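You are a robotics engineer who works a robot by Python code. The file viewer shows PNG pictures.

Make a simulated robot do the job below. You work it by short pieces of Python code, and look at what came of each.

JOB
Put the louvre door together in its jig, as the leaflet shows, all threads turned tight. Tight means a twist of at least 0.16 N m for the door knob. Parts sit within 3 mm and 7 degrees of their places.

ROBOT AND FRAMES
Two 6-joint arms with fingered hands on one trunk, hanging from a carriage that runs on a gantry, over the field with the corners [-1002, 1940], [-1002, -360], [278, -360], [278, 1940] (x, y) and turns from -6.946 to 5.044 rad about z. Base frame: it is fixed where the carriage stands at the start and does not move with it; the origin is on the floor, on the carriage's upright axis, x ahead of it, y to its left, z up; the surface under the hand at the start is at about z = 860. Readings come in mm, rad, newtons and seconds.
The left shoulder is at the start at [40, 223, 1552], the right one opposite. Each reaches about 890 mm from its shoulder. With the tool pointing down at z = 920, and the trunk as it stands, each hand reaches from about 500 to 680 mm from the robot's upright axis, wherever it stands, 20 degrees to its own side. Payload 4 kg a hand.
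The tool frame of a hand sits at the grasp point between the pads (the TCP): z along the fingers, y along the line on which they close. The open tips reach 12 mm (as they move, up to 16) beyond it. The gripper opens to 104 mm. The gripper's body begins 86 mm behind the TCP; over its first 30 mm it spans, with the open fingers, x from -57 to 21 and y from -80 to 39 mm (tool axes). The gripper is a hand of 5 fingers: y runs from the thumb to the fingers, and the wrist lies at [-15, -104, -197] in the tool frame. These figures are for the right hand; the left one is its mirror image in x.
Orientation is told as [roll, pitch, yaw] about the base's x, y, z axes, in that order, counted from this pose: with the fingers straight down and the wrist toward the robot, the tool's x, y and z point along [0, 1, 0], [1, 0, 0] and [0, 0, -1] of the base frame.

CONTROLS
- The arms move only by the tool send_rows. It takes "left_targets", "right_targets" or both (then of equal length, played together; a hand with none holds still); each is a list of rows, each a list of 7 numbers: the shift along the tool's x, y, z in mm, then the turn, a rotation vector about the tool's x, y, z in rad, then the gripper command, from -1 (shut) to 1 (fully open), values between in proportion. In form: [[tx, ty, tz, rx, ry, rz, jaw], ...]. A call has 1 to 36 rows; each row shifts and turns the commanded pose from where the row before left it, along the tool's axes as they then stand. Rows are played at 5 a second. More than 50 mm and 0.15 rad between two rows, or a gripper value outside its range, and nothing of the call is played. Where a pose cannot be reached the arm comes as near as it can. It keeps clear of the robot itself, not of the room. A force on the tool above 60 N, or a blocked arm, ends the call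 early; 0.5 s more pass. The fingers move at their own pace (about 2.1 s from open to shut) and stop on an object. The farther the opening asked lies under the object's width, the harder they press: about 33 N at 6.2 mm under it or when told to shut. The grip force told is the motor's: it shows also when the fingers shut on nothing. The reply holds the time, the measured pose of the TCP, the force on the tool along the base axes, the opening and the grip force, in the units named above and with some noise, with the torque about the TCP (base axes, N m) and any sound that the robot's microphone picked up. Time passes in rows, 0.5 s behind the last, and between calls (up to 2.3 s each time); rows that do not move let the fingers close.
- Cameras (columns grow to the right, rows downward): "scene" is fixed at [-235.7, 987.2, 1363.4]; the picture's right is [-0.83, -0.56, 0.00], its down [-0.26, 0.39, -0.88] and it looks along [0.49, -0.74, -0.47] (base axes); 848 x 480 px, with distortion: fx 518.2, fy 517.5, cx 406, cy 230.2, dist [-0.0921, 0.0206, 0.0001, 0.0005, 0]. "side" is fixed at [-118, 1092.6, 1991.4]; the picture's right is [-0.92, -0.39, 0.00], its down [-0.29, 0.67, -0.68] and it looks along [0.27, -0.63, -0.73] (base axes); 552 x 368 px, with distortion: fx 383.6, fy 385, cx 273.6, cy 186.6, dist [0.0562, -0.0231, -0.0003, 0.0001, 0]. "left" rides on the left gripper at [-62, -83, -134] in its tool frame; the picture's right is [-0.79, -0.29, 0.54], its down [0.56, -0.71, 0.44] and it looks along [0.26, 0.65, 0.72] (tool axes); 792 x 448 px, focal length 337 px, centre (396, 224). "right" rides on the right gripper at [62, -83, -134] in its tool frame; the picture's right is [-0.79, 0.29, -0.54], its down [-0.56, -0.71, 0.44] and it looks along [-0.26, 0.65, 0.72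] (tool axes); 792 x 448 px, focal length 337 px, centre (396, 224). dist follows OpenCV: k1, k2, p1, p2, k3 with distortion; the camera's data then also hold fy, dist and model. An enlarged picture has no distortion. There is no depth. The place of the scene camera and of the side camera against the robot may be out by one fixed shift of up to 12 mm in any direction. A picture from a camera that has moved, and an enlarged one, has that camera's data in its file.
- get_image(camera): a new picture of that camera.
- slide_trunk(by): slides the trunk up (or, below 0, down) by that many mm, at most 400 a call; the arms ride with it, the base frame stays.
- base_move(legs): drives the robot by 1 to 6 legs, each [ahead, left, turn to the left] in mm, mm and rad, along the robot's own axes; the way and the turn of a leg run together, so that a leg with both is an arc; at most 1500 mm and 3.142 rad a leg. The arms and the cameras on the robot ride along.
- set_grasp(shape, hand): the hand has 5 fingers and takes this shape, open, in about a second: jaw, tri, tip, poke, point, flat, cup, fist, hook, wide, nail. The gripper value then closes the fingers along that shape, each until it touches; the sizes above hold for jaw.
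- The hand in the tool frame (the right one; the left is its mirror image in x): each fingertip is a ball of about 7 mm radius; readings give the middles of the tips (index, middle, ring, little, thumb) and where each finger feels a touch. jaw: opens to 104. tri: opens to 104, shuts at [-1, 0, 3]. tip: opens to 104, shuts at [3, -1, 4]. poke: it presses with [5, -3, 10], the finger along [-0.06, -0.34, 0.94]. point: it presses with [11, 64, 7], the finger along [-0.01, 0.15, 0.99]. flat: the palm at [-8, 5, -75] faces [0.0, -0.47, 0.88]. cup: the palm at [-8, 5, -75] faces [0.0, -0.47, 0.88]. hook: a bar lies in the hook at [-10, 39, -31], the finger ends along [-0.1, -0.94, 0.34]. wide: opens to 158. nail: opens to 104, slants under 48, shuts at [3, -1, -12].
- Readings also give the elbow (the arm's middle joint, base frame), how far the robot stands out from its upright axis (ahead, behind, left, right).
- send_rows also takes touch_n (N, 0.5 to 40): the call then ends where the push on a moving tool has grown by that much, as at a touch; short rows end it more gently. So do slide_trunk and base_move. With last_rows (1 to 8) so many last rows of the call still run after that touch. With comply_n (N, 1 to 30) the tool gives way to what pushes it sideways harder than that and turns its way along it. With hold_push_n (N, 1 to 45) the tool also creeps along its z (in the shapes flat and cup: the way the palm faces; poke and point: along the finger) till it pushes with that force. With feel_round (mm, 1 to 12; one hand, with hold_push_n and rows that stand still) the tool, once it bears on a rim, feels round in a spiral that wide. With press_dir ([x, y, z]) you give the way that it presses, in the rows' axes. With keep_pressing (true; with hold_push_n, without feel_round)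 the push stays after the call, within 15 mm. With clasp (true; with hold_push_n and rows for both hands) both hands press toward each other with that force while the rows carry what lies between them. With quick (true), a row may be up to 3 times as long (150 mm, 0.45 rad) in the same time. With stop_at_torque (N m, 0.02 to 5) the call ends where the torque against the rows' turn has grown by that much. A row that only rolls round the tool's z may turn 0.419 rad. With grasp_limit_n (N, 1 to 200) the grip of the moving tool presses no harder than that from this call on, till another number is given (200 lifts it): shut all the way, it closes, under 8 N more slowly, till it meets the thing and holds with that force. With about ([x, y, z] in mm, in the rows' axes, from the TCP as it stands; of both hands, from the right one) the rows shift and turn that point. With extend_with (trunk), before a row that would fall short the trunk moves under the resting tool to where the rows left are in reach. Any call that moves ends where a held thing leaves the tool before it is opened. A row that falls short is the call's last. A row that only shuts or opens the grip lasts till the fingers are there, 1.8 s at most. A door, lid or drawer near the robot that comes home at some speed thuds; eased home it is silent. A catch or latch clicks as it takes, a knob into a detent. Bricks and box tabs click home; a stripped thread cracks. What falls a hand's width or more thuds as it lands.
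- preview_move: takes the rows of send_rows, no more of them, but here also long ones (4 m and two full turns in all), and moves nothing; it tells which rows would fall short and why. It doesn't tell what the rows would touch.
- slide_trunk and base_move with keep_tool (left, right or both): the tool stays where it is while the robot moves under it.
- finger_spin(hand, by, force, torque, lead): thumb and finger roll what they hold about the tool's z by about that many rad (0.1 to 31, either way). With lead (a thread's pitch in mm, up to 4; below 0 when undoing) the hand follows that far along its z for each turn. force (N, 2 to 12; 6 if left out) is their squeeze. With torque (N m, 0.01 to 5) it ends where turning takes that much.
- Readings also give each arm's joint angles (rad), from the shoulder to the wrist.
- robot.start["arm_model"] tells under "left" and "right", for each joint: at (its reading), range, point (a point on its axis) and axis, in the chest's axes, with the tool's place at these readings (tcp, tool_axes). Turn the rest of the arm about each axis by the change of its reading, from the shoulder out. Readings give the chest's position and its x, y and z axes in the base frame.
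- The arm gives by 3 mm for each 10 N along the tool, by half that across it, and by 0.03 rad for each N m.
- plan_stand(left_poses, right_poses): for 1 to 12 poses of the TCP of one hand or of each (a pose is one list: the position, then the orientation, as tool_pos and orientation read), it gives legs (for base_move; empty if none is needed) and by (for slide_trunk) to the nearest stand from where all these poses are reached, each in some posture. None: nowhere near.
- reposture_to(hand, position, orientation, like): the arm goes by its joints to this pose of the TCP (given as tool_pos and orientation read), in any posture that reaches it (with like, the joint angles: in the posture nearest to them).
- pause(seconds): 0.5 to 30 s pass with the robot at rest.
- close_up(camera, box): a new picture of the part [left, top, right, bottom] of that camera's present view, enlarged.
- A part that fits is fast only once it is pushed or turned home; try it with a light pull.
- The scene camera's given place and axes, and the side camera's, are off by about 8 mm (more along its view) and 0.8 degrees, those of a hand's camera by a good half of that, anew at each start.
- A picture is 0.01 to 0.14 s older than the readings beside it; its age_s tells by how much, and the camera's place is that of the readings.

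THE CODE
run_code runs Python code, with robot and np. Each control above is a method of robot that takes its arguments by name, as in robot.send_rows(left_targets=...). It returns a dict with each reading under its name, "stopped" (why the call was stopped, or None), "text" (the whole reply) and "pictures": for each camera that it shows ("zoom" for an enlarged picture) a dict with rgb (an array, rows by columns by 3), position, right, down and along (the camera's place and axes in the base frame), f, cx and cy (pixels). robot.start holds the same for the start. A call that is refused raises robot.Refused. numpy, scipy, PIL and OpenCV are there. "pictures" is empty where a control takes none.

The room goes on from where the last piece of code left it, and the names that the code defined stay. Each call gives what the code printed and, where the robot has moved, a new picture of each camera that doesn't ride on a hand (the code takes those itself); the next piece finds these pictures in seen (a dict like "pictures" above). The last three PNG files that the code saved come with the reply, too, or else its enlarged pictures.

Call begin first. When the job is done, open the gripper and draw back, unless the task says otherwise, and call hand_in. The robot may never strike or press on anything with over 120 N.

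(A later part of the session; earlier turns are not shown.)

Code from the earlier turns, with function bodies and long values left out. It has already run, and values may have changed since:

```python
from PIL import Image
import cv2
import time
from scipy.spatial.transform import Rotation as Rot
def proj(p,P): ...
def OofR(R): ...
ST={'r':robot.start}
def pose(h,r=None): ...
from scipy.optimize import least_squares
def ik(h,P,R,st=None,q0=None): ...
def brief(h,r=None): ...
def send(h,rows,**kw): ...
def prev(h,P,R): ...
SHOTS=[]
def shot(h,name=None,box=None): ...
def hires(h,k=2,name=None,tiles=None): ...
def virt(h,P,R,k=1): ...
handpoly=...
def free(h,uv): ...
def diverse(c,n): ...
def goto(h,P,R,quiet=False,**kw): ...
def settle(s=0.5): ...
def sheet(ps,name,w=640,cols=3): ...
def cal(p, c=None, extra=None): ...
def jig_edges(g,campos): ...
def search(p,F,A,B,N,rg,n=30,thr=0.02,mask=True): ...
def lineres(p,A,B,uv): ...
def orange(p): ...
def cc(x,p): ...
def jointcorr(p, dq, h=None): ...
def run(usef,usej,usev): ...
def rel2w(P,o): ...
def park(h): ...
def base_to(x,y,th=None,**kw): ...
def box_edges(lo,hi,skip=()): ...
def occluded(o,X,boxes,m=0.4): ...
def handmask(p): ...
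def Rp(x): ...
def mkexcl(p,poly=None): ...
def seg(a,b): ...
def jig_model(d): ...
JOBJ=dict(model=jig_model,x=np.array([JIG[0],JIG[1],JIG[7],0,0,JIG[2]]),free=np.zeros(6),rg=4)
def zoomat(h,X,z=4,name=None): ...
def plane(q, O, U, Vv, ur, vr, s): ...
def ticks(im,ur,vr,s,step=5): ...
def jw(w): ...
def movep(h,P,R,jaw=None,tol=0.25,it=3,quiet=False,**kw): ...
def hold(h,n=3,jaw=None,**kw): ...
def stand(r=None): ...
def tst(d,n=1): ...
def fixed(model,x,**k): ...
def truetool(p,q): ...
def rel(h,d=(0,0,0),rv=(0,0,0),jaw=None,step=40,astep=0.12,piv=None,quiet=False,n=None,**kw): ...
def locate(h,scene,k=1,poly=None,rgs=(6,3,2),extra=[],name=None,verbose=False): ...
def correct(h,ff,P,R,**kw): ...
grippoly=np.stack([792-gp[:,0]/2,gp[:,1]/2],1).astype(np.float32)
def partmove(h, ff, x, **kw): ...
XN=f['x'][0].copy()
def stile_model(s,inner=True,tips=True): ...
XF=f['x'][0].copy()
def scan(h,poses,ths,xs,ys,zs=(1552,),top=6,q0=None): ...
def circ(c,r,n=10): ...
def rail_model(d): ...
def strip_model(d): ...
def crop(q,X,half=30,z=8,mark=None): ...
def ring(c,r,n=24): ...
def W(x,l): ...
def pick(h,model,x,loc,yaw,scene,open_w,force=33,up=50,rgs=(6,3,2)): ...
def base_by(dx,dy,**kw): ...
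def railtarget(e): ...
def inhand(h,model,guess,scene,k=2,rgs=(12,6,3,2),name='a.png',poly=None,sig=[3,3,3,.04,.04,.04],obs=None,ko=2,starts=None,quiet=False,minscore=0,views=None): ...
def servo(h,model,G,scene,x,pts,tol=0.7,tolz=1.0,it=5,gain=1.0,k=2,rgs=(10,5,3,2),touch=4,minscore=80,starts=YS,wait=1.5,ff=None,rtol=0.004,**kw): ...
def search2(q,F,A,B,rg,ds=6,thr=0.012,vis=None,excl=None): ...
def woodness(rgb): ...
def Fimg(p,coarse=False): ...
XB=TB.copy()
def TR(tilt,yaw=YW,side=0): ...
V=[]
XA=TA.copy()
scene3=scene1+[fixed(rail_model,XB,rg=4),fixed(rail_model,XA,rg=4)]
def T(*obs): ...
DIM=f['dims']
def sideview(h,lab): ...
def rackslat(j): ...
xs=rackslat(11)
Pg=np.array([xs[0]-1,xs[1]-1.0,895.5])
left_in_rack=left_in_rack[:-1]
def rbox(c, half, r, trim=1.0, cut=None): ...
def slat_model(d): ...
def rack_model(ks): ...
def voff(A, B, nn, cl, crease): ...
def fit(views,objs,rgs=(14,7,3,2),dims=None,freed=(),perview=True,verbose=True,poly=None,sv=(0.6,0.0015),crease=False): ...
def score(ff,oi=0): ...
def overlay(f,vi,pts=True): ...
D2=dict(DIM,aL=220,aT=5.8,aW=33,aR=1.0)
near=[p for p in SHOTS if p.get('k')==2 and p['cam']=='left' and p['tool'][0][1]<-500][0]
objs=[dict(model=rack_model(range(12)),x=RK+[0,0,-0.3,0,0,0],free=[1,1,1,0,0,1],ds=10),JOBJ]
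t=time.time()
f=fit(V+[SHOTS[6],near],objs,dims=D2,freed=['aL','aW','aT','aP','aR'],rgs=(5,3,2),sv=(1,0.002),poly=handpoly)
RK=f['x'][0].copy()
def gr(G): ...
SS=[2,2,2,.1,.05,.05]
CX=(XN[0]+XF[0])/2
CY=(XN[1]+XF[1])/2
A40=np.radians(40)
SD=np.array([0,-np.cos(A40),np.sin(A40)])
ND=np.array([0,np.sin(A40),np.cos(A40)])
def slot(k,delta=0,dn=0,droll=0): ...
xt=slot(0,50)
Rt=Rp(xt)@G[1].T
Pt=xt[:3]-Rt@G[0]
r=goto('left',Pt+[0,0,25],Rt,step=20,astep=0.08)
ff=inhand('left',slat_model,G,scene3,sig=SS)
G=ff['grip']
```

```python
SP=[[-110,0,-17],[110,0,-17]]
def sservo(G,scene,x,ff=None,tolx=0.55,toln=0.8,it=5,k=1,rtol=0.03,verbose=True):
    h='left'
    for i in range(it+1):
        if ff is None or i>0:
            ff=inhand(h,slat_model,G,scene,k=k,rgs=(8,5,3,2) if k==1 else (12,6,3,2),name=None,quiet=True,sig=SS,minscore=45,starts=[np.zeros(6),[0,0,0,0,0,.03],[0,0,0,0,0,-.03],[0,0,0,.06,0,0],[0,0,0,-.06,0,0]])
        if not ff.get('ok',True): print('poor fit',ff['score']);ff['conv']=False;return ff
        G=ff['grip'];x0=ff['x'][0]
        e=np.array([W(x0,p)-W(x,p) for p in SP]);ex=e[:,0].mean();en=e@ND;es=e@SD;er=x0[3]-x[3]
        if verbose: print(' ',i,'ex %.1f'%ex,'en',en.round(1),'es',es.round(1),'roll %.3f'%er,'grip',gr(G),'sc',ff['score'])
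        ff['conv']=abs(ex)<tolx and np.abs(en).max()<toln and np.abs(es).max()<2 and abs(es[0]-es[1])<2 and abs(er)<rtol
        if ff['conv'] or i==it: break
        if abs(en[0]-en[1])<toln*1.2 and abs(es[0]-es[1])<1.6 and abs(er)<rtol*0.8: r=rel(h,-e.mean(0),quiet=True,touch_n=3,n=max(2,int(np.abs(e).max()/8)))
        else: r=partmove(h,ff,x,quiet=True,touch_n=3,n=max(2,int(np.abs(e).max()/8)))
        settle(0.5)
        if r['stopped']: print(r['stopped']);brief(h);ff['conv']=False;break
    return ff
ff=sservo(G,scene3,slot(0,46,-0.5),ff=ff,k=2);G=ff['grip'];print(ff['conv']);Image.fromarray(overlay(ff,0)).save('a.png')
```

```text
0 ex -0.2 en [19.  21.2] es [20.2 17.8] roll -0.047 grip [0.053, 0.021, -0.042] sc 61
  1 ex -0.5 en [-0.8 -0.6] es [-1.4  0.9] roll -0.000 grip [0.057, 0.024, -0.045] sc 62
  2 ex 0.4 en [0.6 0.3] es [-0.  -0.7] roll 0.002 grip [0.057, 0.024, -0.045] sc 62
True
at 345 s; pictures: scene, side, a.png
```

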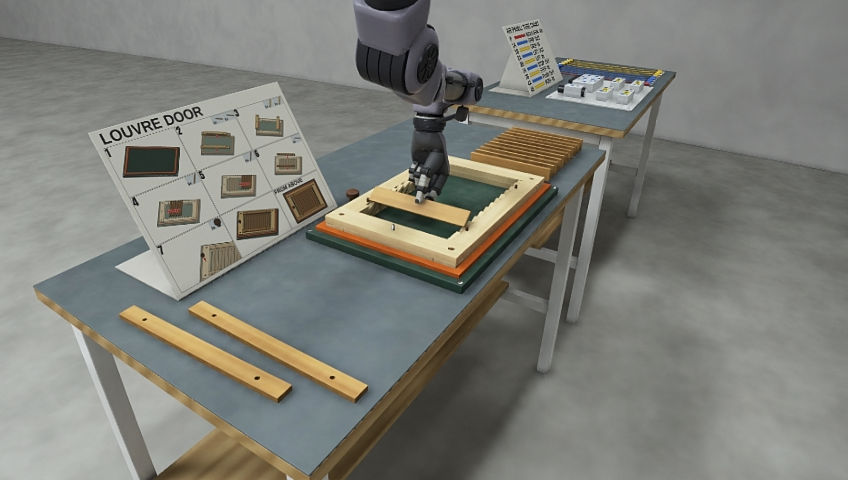

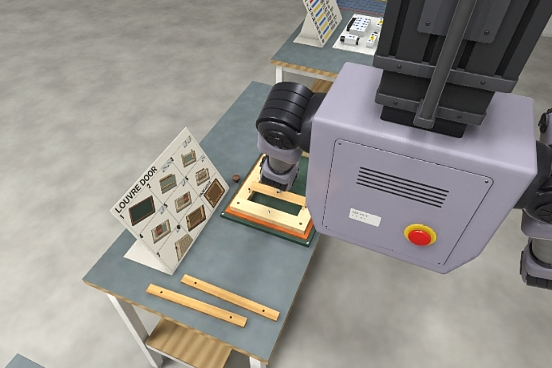

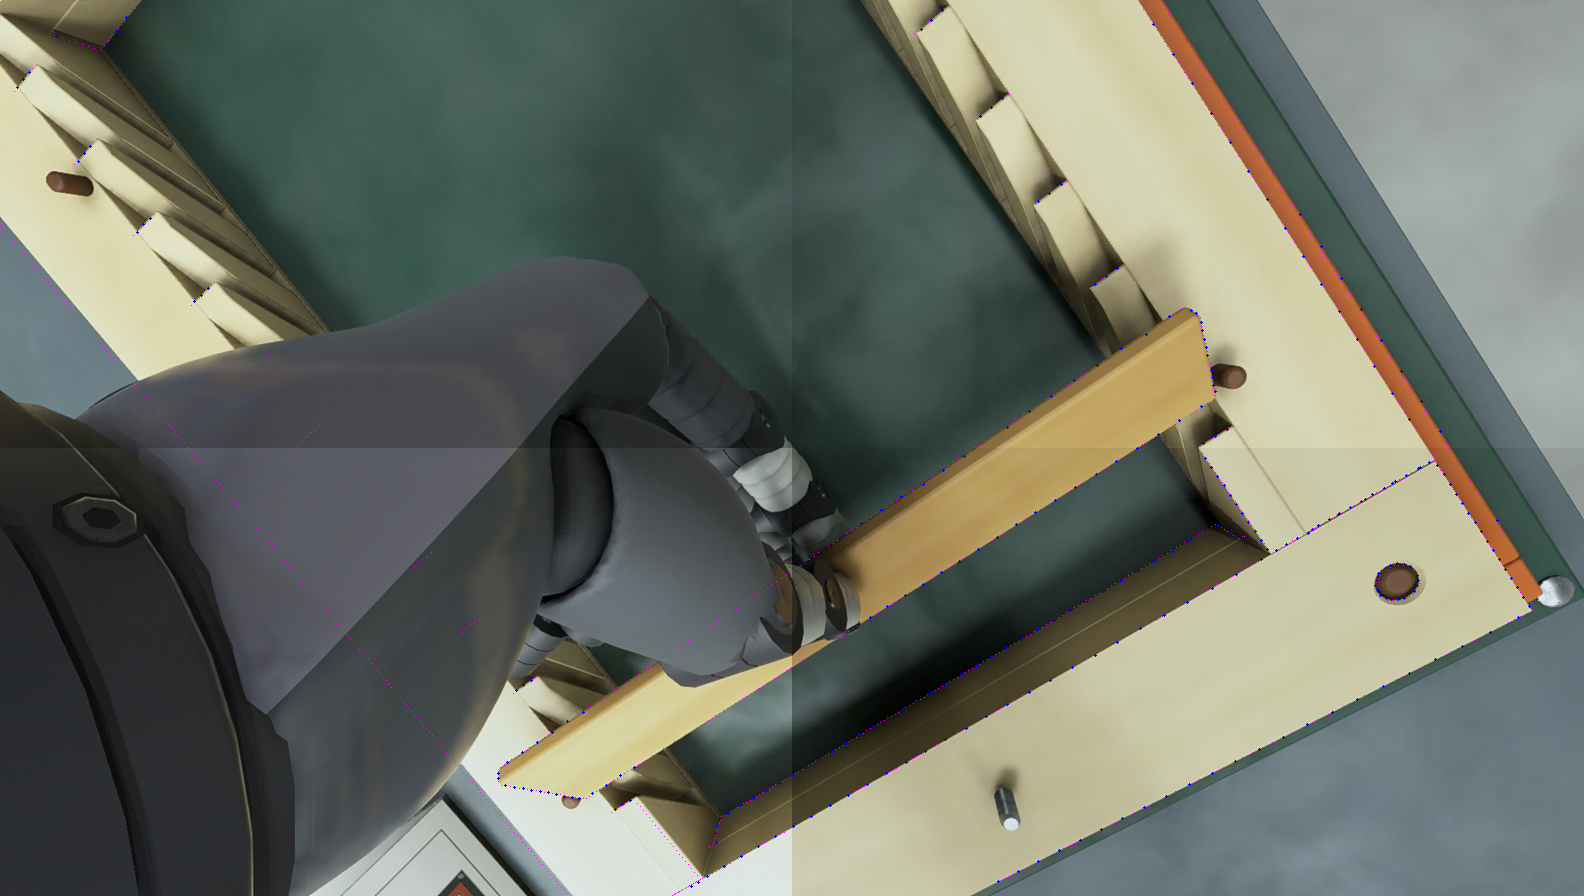

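```python
vs=[p for p in SHOTS if p.get('k')==2 and p['cam']=='left'][-4:]+V[:3]
objs=[dict(model=stile_model(1,inner=True),x=XN,free=[1,1,0,0,0,1]),dict(model=stile_model(-1,inner=True),x=XF,free=[1,1,0,0,0,1]),dict(model=rail_model,x=XB,free=[1,1,1,0,0,1]),dict(model=rail_model,x=XA,free=[1,1,1,0,0,1]),JOBJ]
f=fit(vs,objs,dims=DIM,rgs=(4,3,2),sv=(1.2,0.002),poly=grippoly)
XN,XF,XB,XA=[x.copy() for x in f['x'][:4]]
def mkscene():
    return [fixed(stile_model(1,inner=True),XN,rg=5),fixed(stile_model(-1,inner=True),XF,rg=5),JOBJ,fixed(rail_model,XB,rg=5),fixed(rail_model,XA,rg=5)]
scene3=mkscene();CX=(XN[0]+XF[0])/2;CY=(XN[1]+XF[1])/2;print(CX,CY)
def srep(ff,k):
    x0=ff['x'][0];x=slot(k);e=np.array([W(x0,p)-W(x,p) for p in [[-110,0,0],[110,0,0]]])
    print('slat',k,'ex %.1f'%e[:,0].mean(),'n',(e@ND).round(1),'s',(e@SD).round(1),'roll %.3f'%(x0[3]-x[3]),'sc',ff.get('score'));return e
ff=inhand('left',slat_model,G,scene3,sig=SS,views=ff['views'],name=None,rgs=(5,3,2));e=srep(ff,0)
```

```text
pts 1827 med 0.15 {}
 obj 0 [109.8   88.88 878.05] [0.0, 0.0, -0.0013] good 403 of 435 sd [0.023, 0.03, 0.0, 0.0, 0.0, 0.0]
 obj 1 [356.48  88.99 878.05] [0.0, 0.0, -0.0007] good 194 of 226 sd [0.043, 0.045, 0.0, 0.0, 0.0, 0.0]
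 obj 2 [233.78 284.15 877.76] [0.0, 0.0, 0.0007] good 372 of 406 sd [0.046, 0.062, 0.09, 0.0, 0.0, 0.0]
 obj 3 [ 232.7  -106.29  878.09] [0.0, 0.0, -0.0009] good 402 of 431 sd [0.045, 0.028, 0.057, 0.0, 0.0, 0.0]
 view corr [[0.0, -0.0, 0.0, -0.0, 0.0, 0.0], [1.2, -0.1, 0.2, 0.3, 1.0, -0.7], [1.6, 0.2, 0.4, 1.5, -1.1, -1.0], [0.4, -0.3, 0.2, 2.4, 0.2, -0.2], [1.5, 1.1, -0.8, -0.2, 0.3, -1.8], [-0.4, -0.9, -1.4, 1.4, -0.5, 0.6], [0.8, 0.5, -1.3, -0.5, 0.2, -0.5]]
233.1393967440223 88.93270215668831
part [231.53 195.91 921.87] [0.9662, 0.0217, 0.0088] score 28 in tool [-1.    2.6  11.59] tool [233.  189.2 931.6] [-0.0787, 0.815, -1.6374]
slat 0 ex -1.6 n [ 0.1 -2.2] s [48.5 43.8] roll 0.094 sc 28
at 345 s; pictures: none, as the robot has not moved
```

```python
def inhand(h,model,guess,scene,k=2,rgs=(12,6,3,2),name='a.png',poly=None,sig=[3,3,3,.04,.04,.04],obs=None,ko=2,starts=None,quiet=False,minscore=0,views=None):
    if views is None:
        views=[hires(h,k) if k>1 else shot(h)]
        if obs: views.append(hires(obs,ko) if ko>1 else shot(obs))
    p=views[0];P,R=truetool(p,cal(p));best=None
    for s in(starts or [np.zeros(6)]):
        s=np.array(s,float)
        x=np.r_[P+R@(guess[0]+s[:3]),Rot.from_matrix(R@Rot.from_rotvec(s[3:]).as_matrix()@guess[1]).as_euler('xyz')]
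        ff=fit(views,[dict(model=model,x=x,free=np.ones(6),sig=sig,ds=4)]+scene,dims=DIM,rgs=rgs,verbose=False,sv=(1.2,0.002),poly=grippoly if poly is None else poly)
        ff['score']=score(ff)
        if best is None or ff['score']>best['score']: best=ff
        if minscore and best['score']>=minscore: break
    ff=best;Pt,Rt=truetool(p,ff['Q'][0]);x=ff['x'][0];ff['tool']=(Pt,Rt);ff['grip']=(Rt.T@(x[:3]-Pt),Rt.T@Rp(x));ff['views']=views
    ff['ok']=ff['score']>=minscore
    if not quiet: print('part',x[:3].round(2),x[3:].round(4).tolist(),'good',ff['good'],'in tool',ff['grip'][0].round(2),'tool',Pt.round(1),OofR(Rt).round(4).tolist())
    if name: Image.fromarray(overlay(ff,0)).save(name)
    return ff
vw=ff['views'];print(vw[0]['tool'][0],truetool(vw[0],cal(vw[0]))[0])
ff=inhand('left',slat_model,G,scene3,sig=SS,views=vw,name='a.png');e=srep(ff,0)
f1=inhand('left',slat_model,G,scene3,sig=SS,k=1,name=None,rgs=(8,5,3,2));e=srep(f1,0)
```

```text
[231.4 187.5 932.3] [233.646 189.497 932.044]
part [234.41 197.03 922.33] [0.8725, 0.004, 0.0021] good [69, 71, 49, 17, 118, 6] in tool [ 1.85  1.37 12.  ] tool [233.  189.2 931.6] [-0.0787, 0.815, -1.6374]
slat 0 ex 1.3 n [ 0.1 -0.1] s [46.1 45. ] roll -0.000 sc 69
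part [234.37 197.19 922.2 ] [0.8736, 0.0035, 0.0016] good [69, 68, 49, 16, 105, 5] in tool [ 1.81  1.36 12.14] tool [233.  189.3 931.6] [-0.0787, 0.8151, -1.6376]
slat 0 ex 1.2 n [ 0.1 -0.1] s [45.8 44.9] roll 0.001 sc 69
at 345 s; pictures: a.png
```

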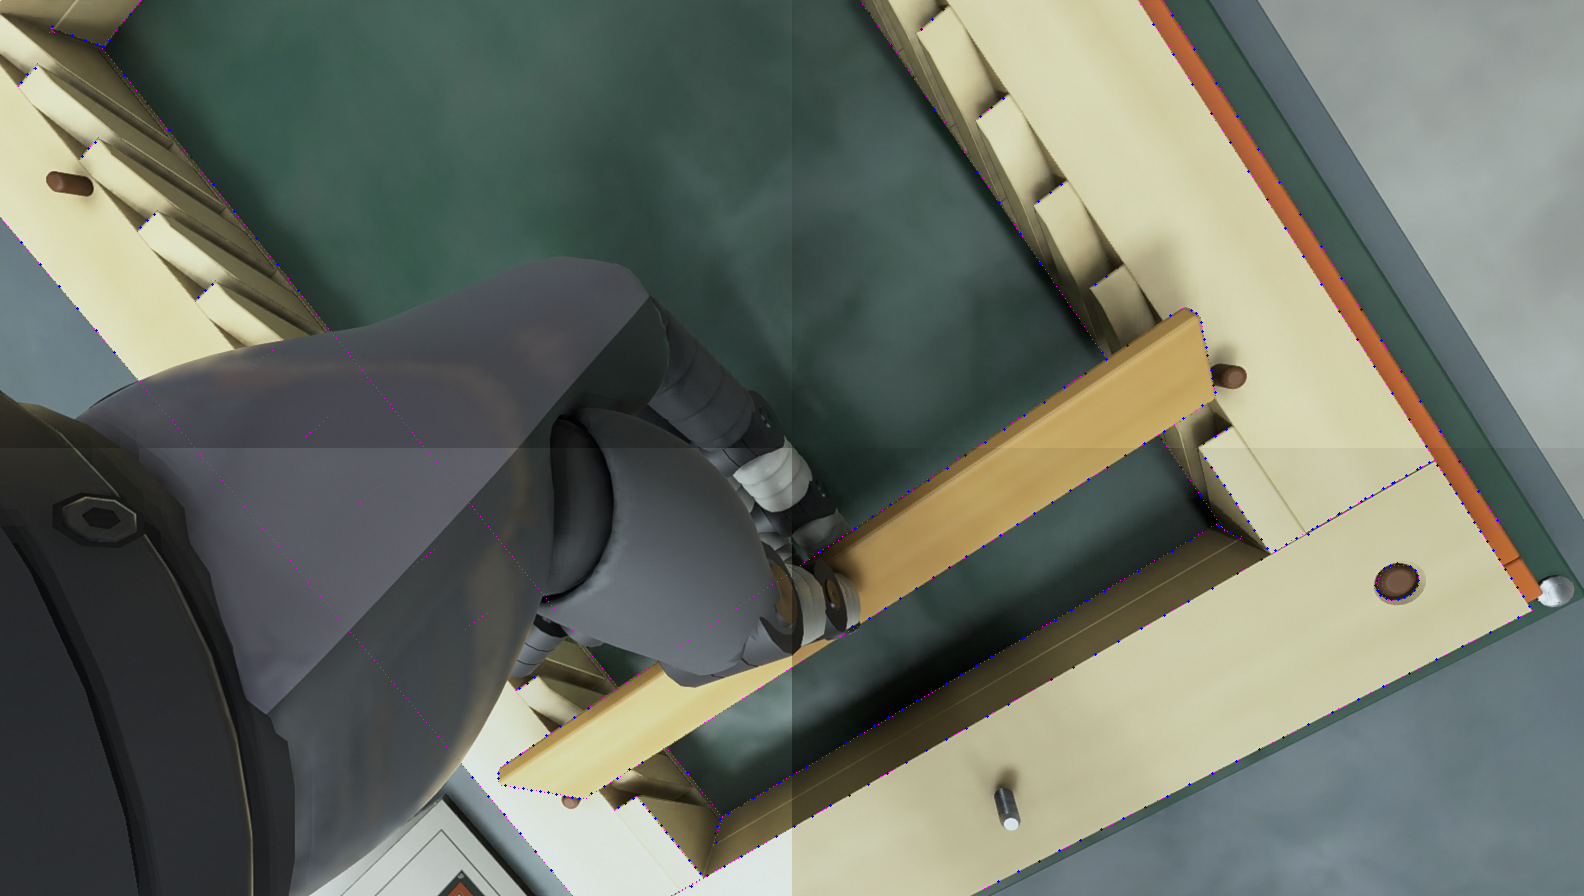

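```python
ff=sservo(G,scene3,slot(0,45,-0.5),ff=f1,tolx=0.5);G=ff['grip'];print(ff['conv'])
def look(G,scene,k_,name='a.png'):
    ff=inhand('left',slat_model,G,scene,k=1,rgs=(8,5,3,2),name=name,quiet=True,sig=SS,minscore=45,starts=[np.zeros(6),[0,0,0,0,0,.03],[0,0,0,0,0,-.03],[0,0,0,0,.04,0],[0,0,0,0,-.04,0]]);srep(ff,k_);return ff
if ff['conv']:
    r=rel('left',-SD*17,step=2,touch_n=3);settle();ff=look(G,scene3,0)
```

```text
0 ex 1.2 en [0.6 0.4] es [ 0.8 -0.1] roll 0.001 grip [0.057, 0.025, -0.045] sc 69
  1 ex 0.0 en [ 0.2 -0.2] es [1.1 0. ] roll -0.000 grip [0.056, 0.025, -0.045] sc 66
True
L t=349 pos [230.5 201.  920.3] ori [-0.08   0.816 -1.639] F [-0.6  0.5  1.3] T [ 0.    0.01 -0.02] w 0.0 g 18.0 stop: None []
slat 0 ex 0.2 n [-0.6 -0.8] s [25.5 30.8] roll 0.010 sc 61
at 349 s; pictures: scene, side, a.png
```

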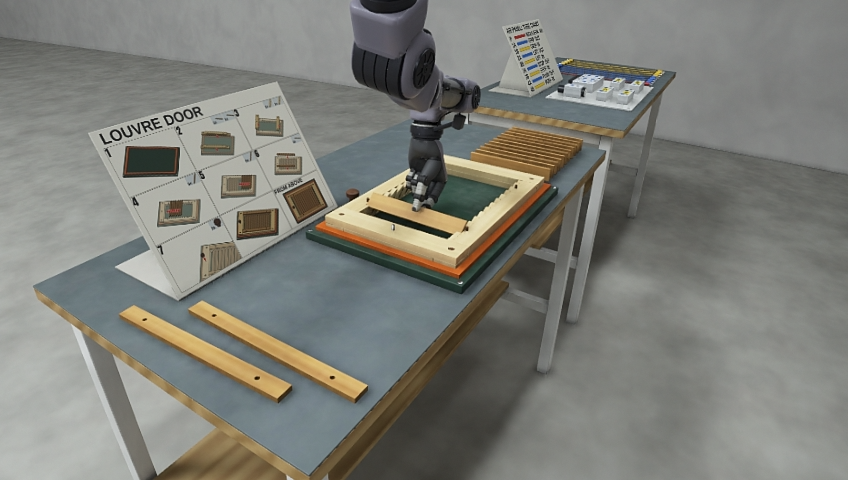

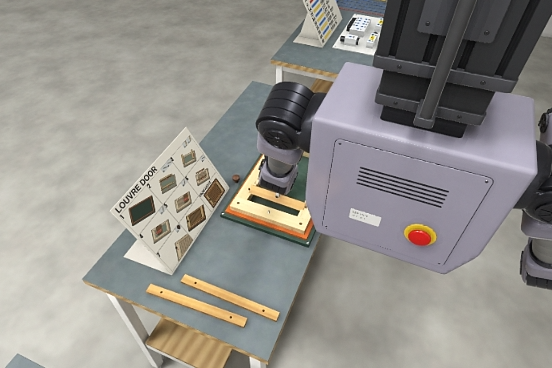

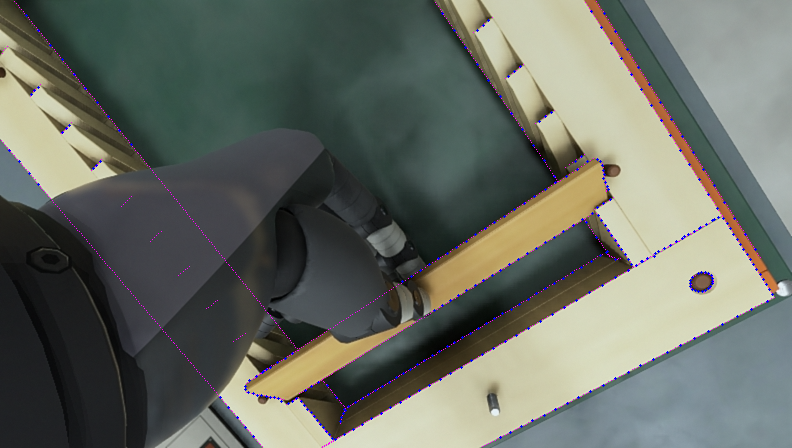

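```python
x0=ff['x'][0]
zoomat('left',W(x0,[105,0,-10]),6,'a.png');zoomat('left',W(x0,[-105,0,-10]),6,'b.png')
ff=inhand('left',slat_model,G,scene3,k=2,sig=SS,name=None);srep(ff,0);print(gr(ff['grip']),ST['r']['left_touch'])
```

```text
part [233.45 209.78 910.65] [0.88, -0.014, -0.0197] good [64, 67, 46, 15, 121, 0] in tool [ 1.98  0.8  11.95] tool [231.9 201.6 919.5] [-0.0788, 0.8152, -1.6377]
slat 0 ex 0.3 n [-0.6 -0.9] s [25.7 30.9] roll 0.007 sc 64
[0.063, 0.053, -0.044] [[-6.6, 3.1, 3.9], [10.4, 1.8, 2.6], None, None, [0.8, -3.6, 4.4]]
at 349 s; pictures: a.png, b.png
```

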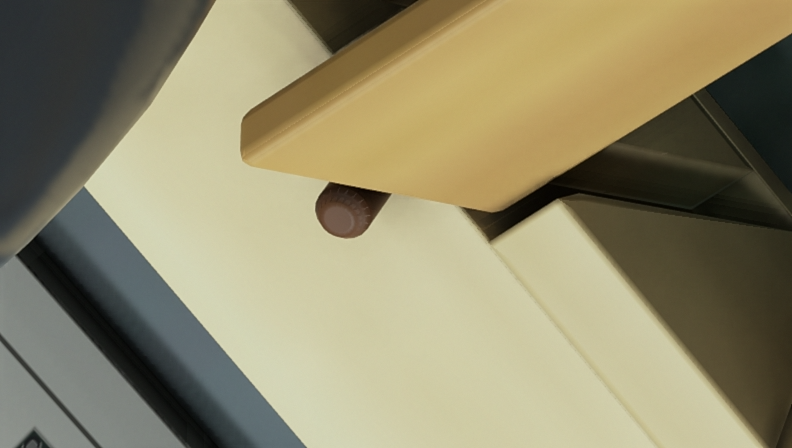

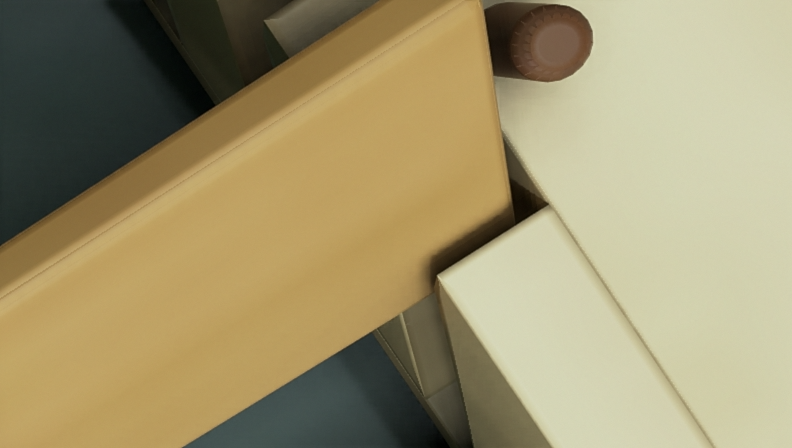

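```python
G=ff['grip'];r=rel('left',ND*1.0+SD*1,n=2,touch_n=3);r=rel('left',-SD*7,step=1.5,touch_n=3);settle();ff=look(G,scene3,0);G=ff['grip']
```

```text
L t=350 pos [230.9 200.  920.5] ori [-0.078  0.816 -1.637] F [-0.3 -0.7 -0.3] T [ 0.   -0.03  0.02] w 0.0 g 18.2 stop: None []
L t=351 pos [230.5 205.2 917. ] ori [-0.078  0.816 -1.637] F [-0.2 -0.6  0. ] T [0.05 0.01 0.01] w 0.0 g 17.5 stop: None []
slat 0 ex 0.3 n [0.8 0.7] s [22.7 21.2] roll -0.017 sc 59
at 352 s; pictures: scene, side, a.png
```

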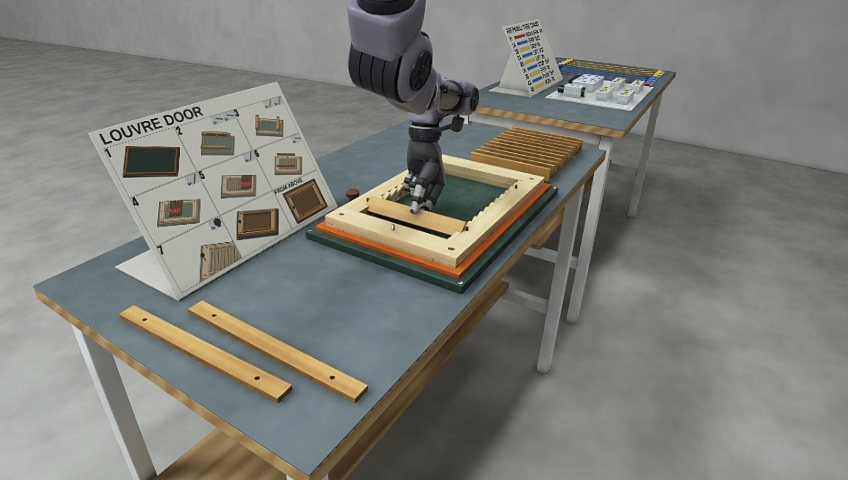

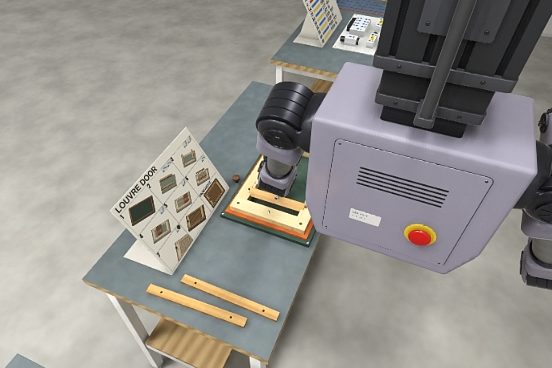

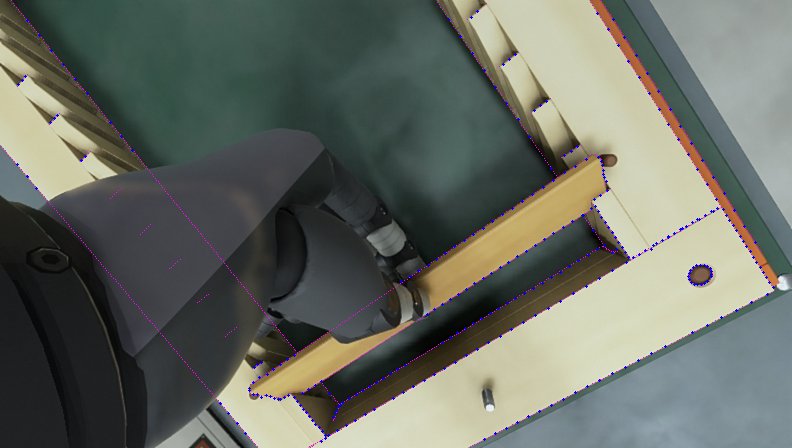

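```python
r=rel('left',-SD*2-ND*0.5,step=1.5,touch_n=3)
r=hold('left',3,jaw=jw(16));settle(1);brief('left');print([l for l in r['text'].split('\n') if 'sound' in l or 'hear' in l or 'thud' in l])
p=hires('left',2,'a.png')
```

```text
L t=352 pos [228.9 206.9 915.7] ori [-0.078  0.816 -1.637] F [-0.3  0.  -0.1] T [-0.06 -0.02  0.04] w 0.0 g 17.7 stop: None []
L t=355 pos [229.2 206.8 915.2] ori [-0.079  0.818 -1.639] F [-0.11  0.03 -0.1 ] T [ 0.02 -0.02  0.01] w 17.2 g 0.1 stop: None []
[]
at 355 s; pictures: scene, side, a.png
```

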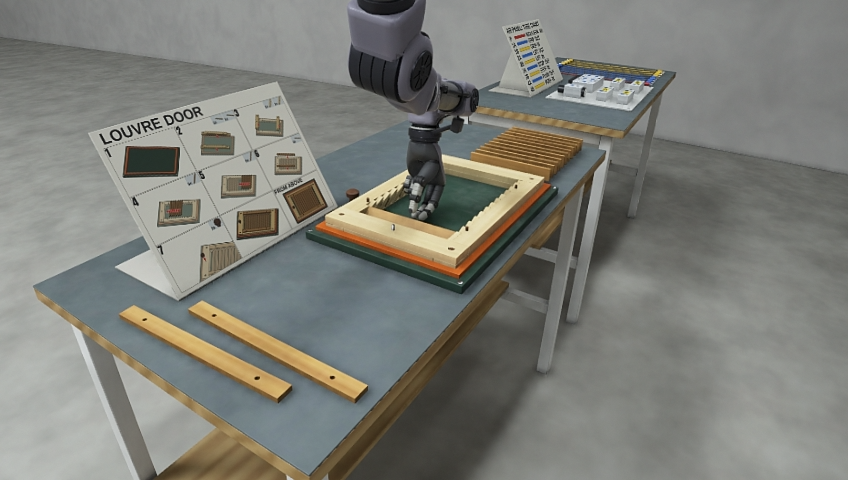

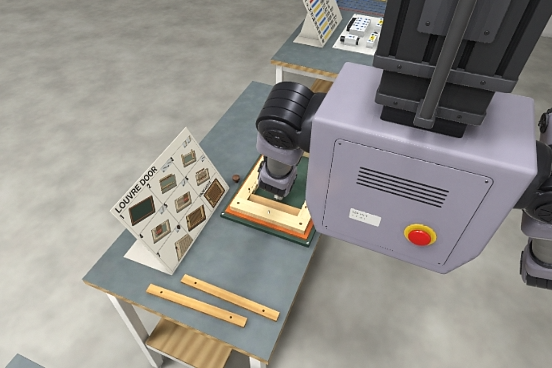

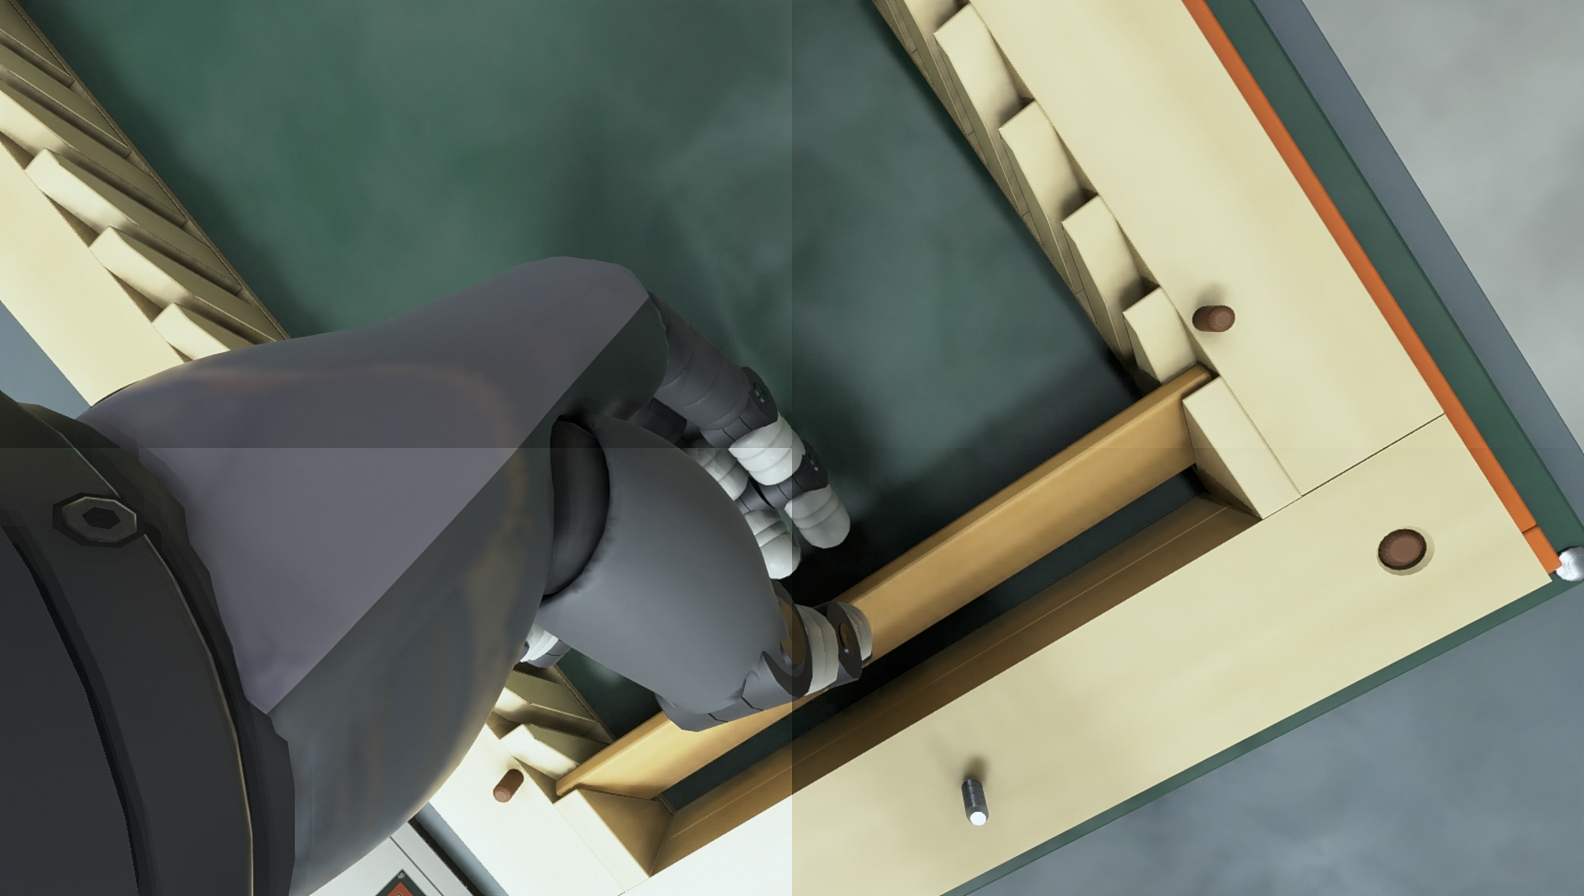

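```python
seated={}
def scn(): return scene3+[fixed(slat_model,x,rg=3,ds=10) for k,x in seated.items() if k>=max(seated)-2]
def check_seat(k,p=None,name='a.png'):
    p=p or hires('left',2)
    ff=fit([p],[dict(model=slat_model,x=slot(k,0,-0.7),free=[0,1,1,0,1,1],sig=[1,3,3,.02,.02,.02],ds=4)]+scn(),dims=DIM,rgs=(10,6,3,2),verbose=False,sv=(1.5,0.002),poly=grippoly);ff['score']=ff['good'][0]
    e=srep(ff,k)
    if name: Image.fromarray(overlay(ff,0)).save(name)
    return ff,e
ff,e=check_seat(0,p);seated[0]=slot(0,0,-0.7)
def retreat():
    rel('left',SD*12+[0,0,6],step=6,quiet=True);rel('left',[0,-10,50],step=25,quiet=True)
def fetch(zg=898.0,force=18):
    global left_in_rack
    j=left_in_rack[-1];xs=rackslat(j);st=stand()
    P,R=rel2w([500,355,0],[0,0,0]);P[2]=975
    assert goto('left',P,TR(0),jaw=jw(14),quiet=True,step=35) is not None
    base_to(-147,xs[1]+500,-np.pi/2)
    Pg=np.array([xs[0]-0.6,xs[1]-0.3,zg]);rk=[fixed(rack_model(left_in_rack[-5:]),RK,ds=8)]+(scene3 if j<4 else [])
    assert goto('left',Pg+[0,0,22],TR(0),quiet=True) is not None;settle()
    ff=locate('left',rk,k=1,poly=grippoly,rgs=(6,4,3,2))
    assert np.linalg.norm(ff['tool'][0]-pose('left')[0])<5 and ff['good'][0]>25,('locate',ff['good'])
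    r=rel('left',Pg-ff['tool'][0],touch_n=3,step=4,quiet=True);assert not r['stopped'];settle()
    ff=locate('left',rk,k=1,poly=grippoly,rgs=(5,3,2));d=Pg-ff['tool'][0]
    if abs(d[2])>0.8 or abs(d[1])>1.5:
        assert np.linalg.norm(d)<4
        r=rel('left',d,touch_n=3,n=2,quiet=True);settle();ff=locate('left',rk,k=1,poly=grippoly,rgs=(5,3,2))
    r=hold('left',4,jaw=-1,grasp_limit_n=force);Pt,Rt=ff['tool']
    G=(Rt.T@(xs[:3]-Pt),Rot.from_rotvec([0.08,0.02,-0.03]).as_matrix()@np.diag([1.,-1,-1]));G[0][1]=1.0
    r=rel('left',[0,0,14],step=3.5,touch_n=8,quiet=True);assert not r['stopped'];r=rel('left',[0,0,55],step=18,quiet=True);left_in_rack=left_in_rack[:-1]
    assert r.get('left_touch') and sum(t is not None for t in r['left_touch'])>=3,r.get('left_touch')
    return G
ST5=[np.zeros(6),[0,0,0,0,0,.03],[0,0,0,0,0,-.03],[0,0,0,.06,0,0],[0,0,0,-.06,0,0]]
def edgepose(k,s,n,droll):
    x=slot(k,s,n,droll);x[:3]+=Rp(x)@[0,0,17];return x
def bring(G,k,droll):
    xt=edgepose(k,29,0.4,droll);base_to(-147,xt[1]+400,-np.pi/2)
    Rt=Rp(xt)@G[1].T;Pt=xt[:3]-Rt@G[0]
    assert goto('left',Pt+[0,0,20],Rt,step=20,astep=0.08,quiet=True) is not None;settle(1)
    ff=inhand('left',slat_model,G,scn(),k=1,rgs=(10,6,3,2),sig=SS,starts=ST5,minscore=58,quiet=True,name=None);ff['ok']=ff['score']>=45
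    ff=sservo(ff['grip'],scn(),xt,ff=ff,tolx=0.5,toln=0.7,it=6);return ff
def erep(ff,k):
    x0=ff['x'][0];e=np.array([W(x0,p)-W(slot(k),[p[0],0,0]) for p in SP]);print('edge: ex %.1f'%e[:,0].mean(),'n',(e@ND).round(1),'s',(e@SD).round(1),'droll %.3f'%(x0[3]-slot(k)[3]),'sc',ff['score'],'grip',ff['grip'][0].round(1),gr(ff['grip']));return e[:,0].mean(),e@ND,e@SD
def look(G,k_,name='a.png'):
    ff=inhand('left',slat_model,G,scn(),k=1,rgs=(8,5,3,2),name=name,quiet=True,sig=SS,minscore=50,starts=[np.zeros(6),[0,0,0,0,0,.03],[0,0,0,0,0,-.03],[0,0,0,0,.04,0],[0,0,0,0,-.04,0]]);ff['e']=erep(ff,k_);return ff
retreat();G=fetch();ff=bring(G,1,-0.26);print(ff['conv']);G=ff['grip'];erep(ff,1);Image.fromarray(overlay(ff,0)).save('b.png')
```

```text
slat 0 ex 0.0 n [3.5 2.8] s [4.8 2.4] roll 0.000 sc 52
stand [-147.9      4.8   1552.6     -1.574] None
seen tool [ 207.37 -493.01  917.79] [0.0028, 0.001, -1.569] n 182
seen tool [ 207.64 -496.88  898.79] [0.0025, 0.001, -1.5692] n 160
stand [-149.     573.5   1553.7     -1.567] None
  0 ex 1.0 en [18.6 16. ] es [11.8  8.6] roll 0.004 grip [0.092, 0.005, -0.023] sc 66
  1 ex -0.4 en [-0.1  0.3] es [-0.6 -0.6] roll 0.008 grip [0.096, 0.003, -0.024] sc 68
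True
edge: ex -0.4 n [0.3 0.7] s [28.4 28.4] droll -0.252 sc 68 grip [-0.1 -0.4 15.6] [0.096, 0.003, -0.024]
at 378 s; pictures: scene, side, a.png, b.png
```

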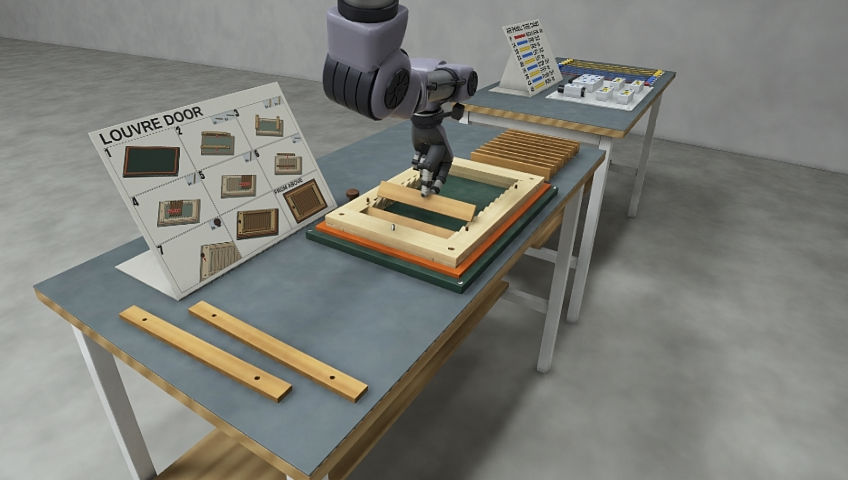

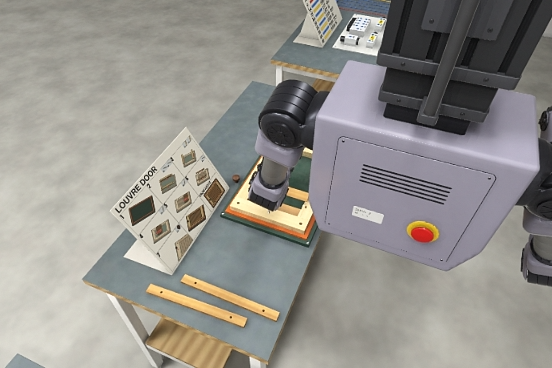

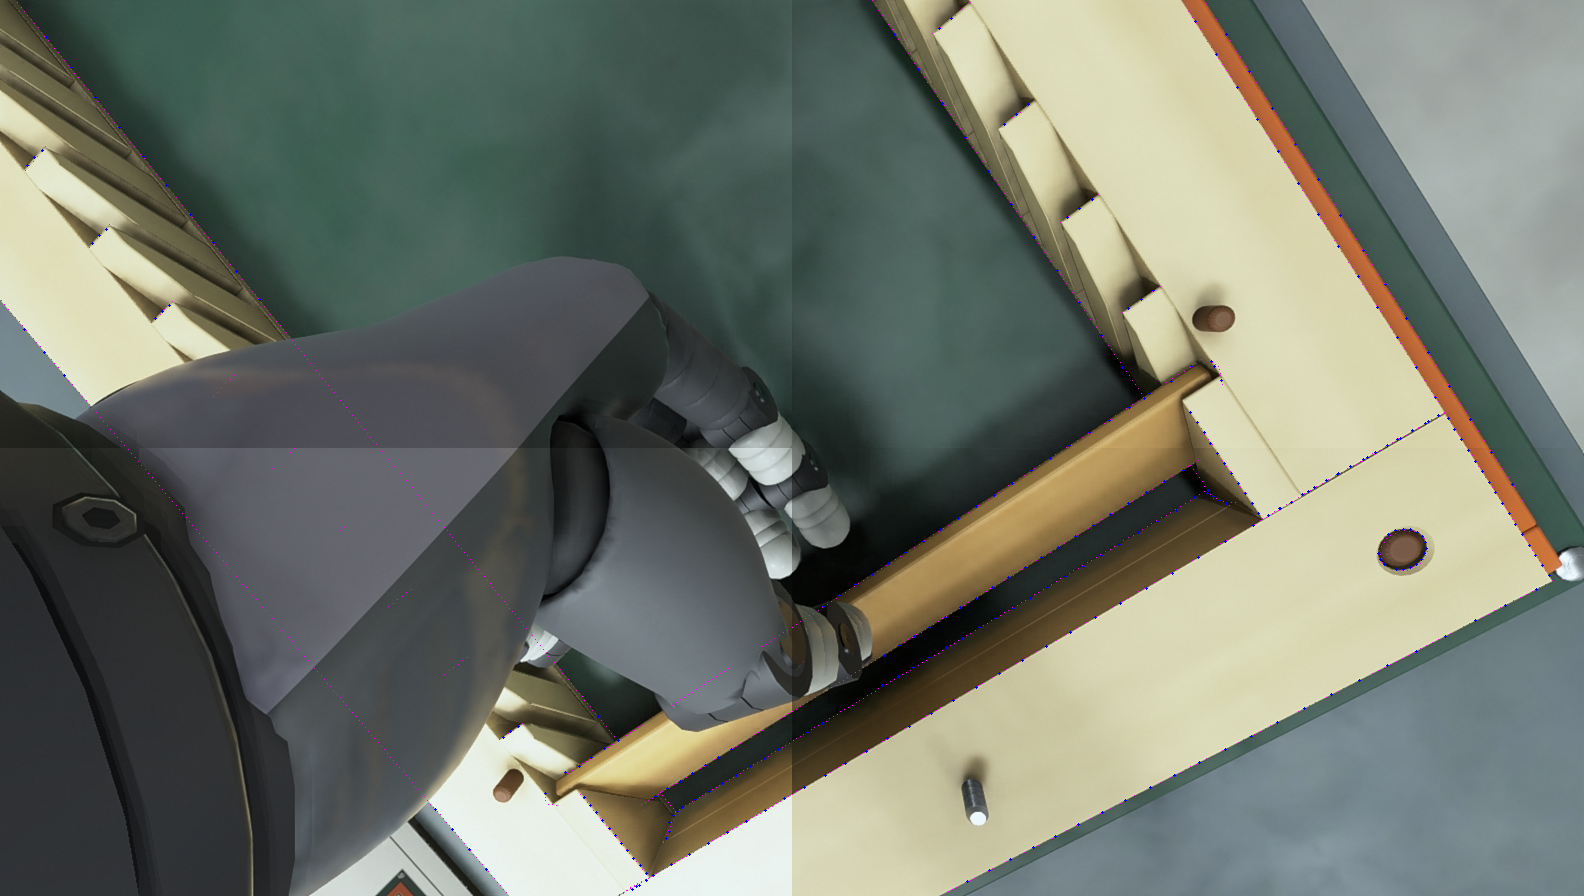

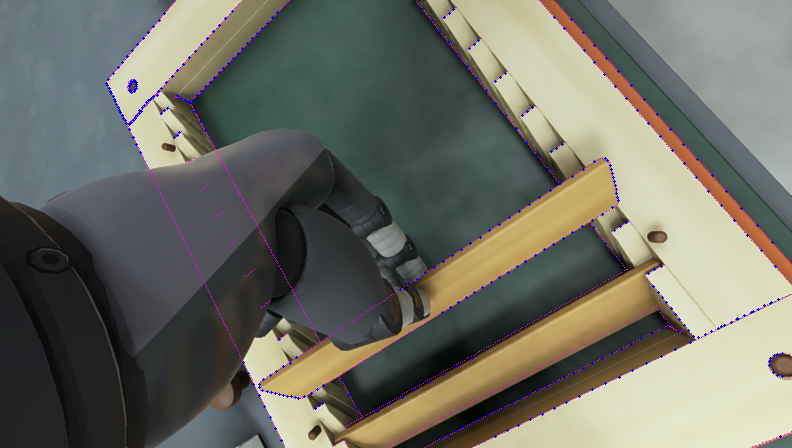

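```python
def seat_model(d):
    E,B,N,r=slat_model(d);R=Rot.from_euler('y',d['qr']/110).as_matrix();t=np.array([0,0,d['qs']])
    return [(R@a+t,R@b+t) for a,b in E],[(B[0][0]+t+[0,0,1],B[0][1]+t-[0,0,1])],[(R@a,R@b) for a,b in N],r
def check_seat(k,p=None,name='a.png',s0=0):
    p=p or hires('left',2)
    ff=fit([p],[fixed(seat_model,slot(k,0,-0.7),ds=4)]+[o for o in scn() if not(o['model'] is slat_model and abs(o['x'][1]-slot(k)[1])<5)],dims=dict(DIM,qs=s0,qr=0),freed=['qs','qr'],rgs=(10,6,3,2),verbose=False,sv=(1.5,0.002),poly=grippoly)
    print('seat',k,'out by %.1f, skew %.1f'%(ff['dims']['qs'],ff['dims']['qr']),'good',ff['good'][0])
    if name: Image.fromarray(overlay(ff,0)).save(name)
    return ff['dims']['qs'],ff['dims']['qr'],ff['good'][0]
check_seat(0,p,'b.png')
r=rel('left',-SD*19.5,step=2,touch_n=3);settle();ff=look(G,1);G=ff['grip']
```

```text
seat 0 out by -3.2, skew 1.7 good 18
L t=380 pos [231.3 179.  927.7] ori [-0.016  0.525 -1.597] F [-0.8 -1.4 -0.1] T [-0.01  0.02 -0.02] w 0.0 g 18.2 stop: None []
edge: ex 0.2 n [-0.8  0.1] s [ 9.4 10.1] droll -0.290 sc 61 grip [-0.3  0.1 15.7] [0.059, 0.007, -0.025]
at 381 s; pictures: scene, side, b.png, a.png
```

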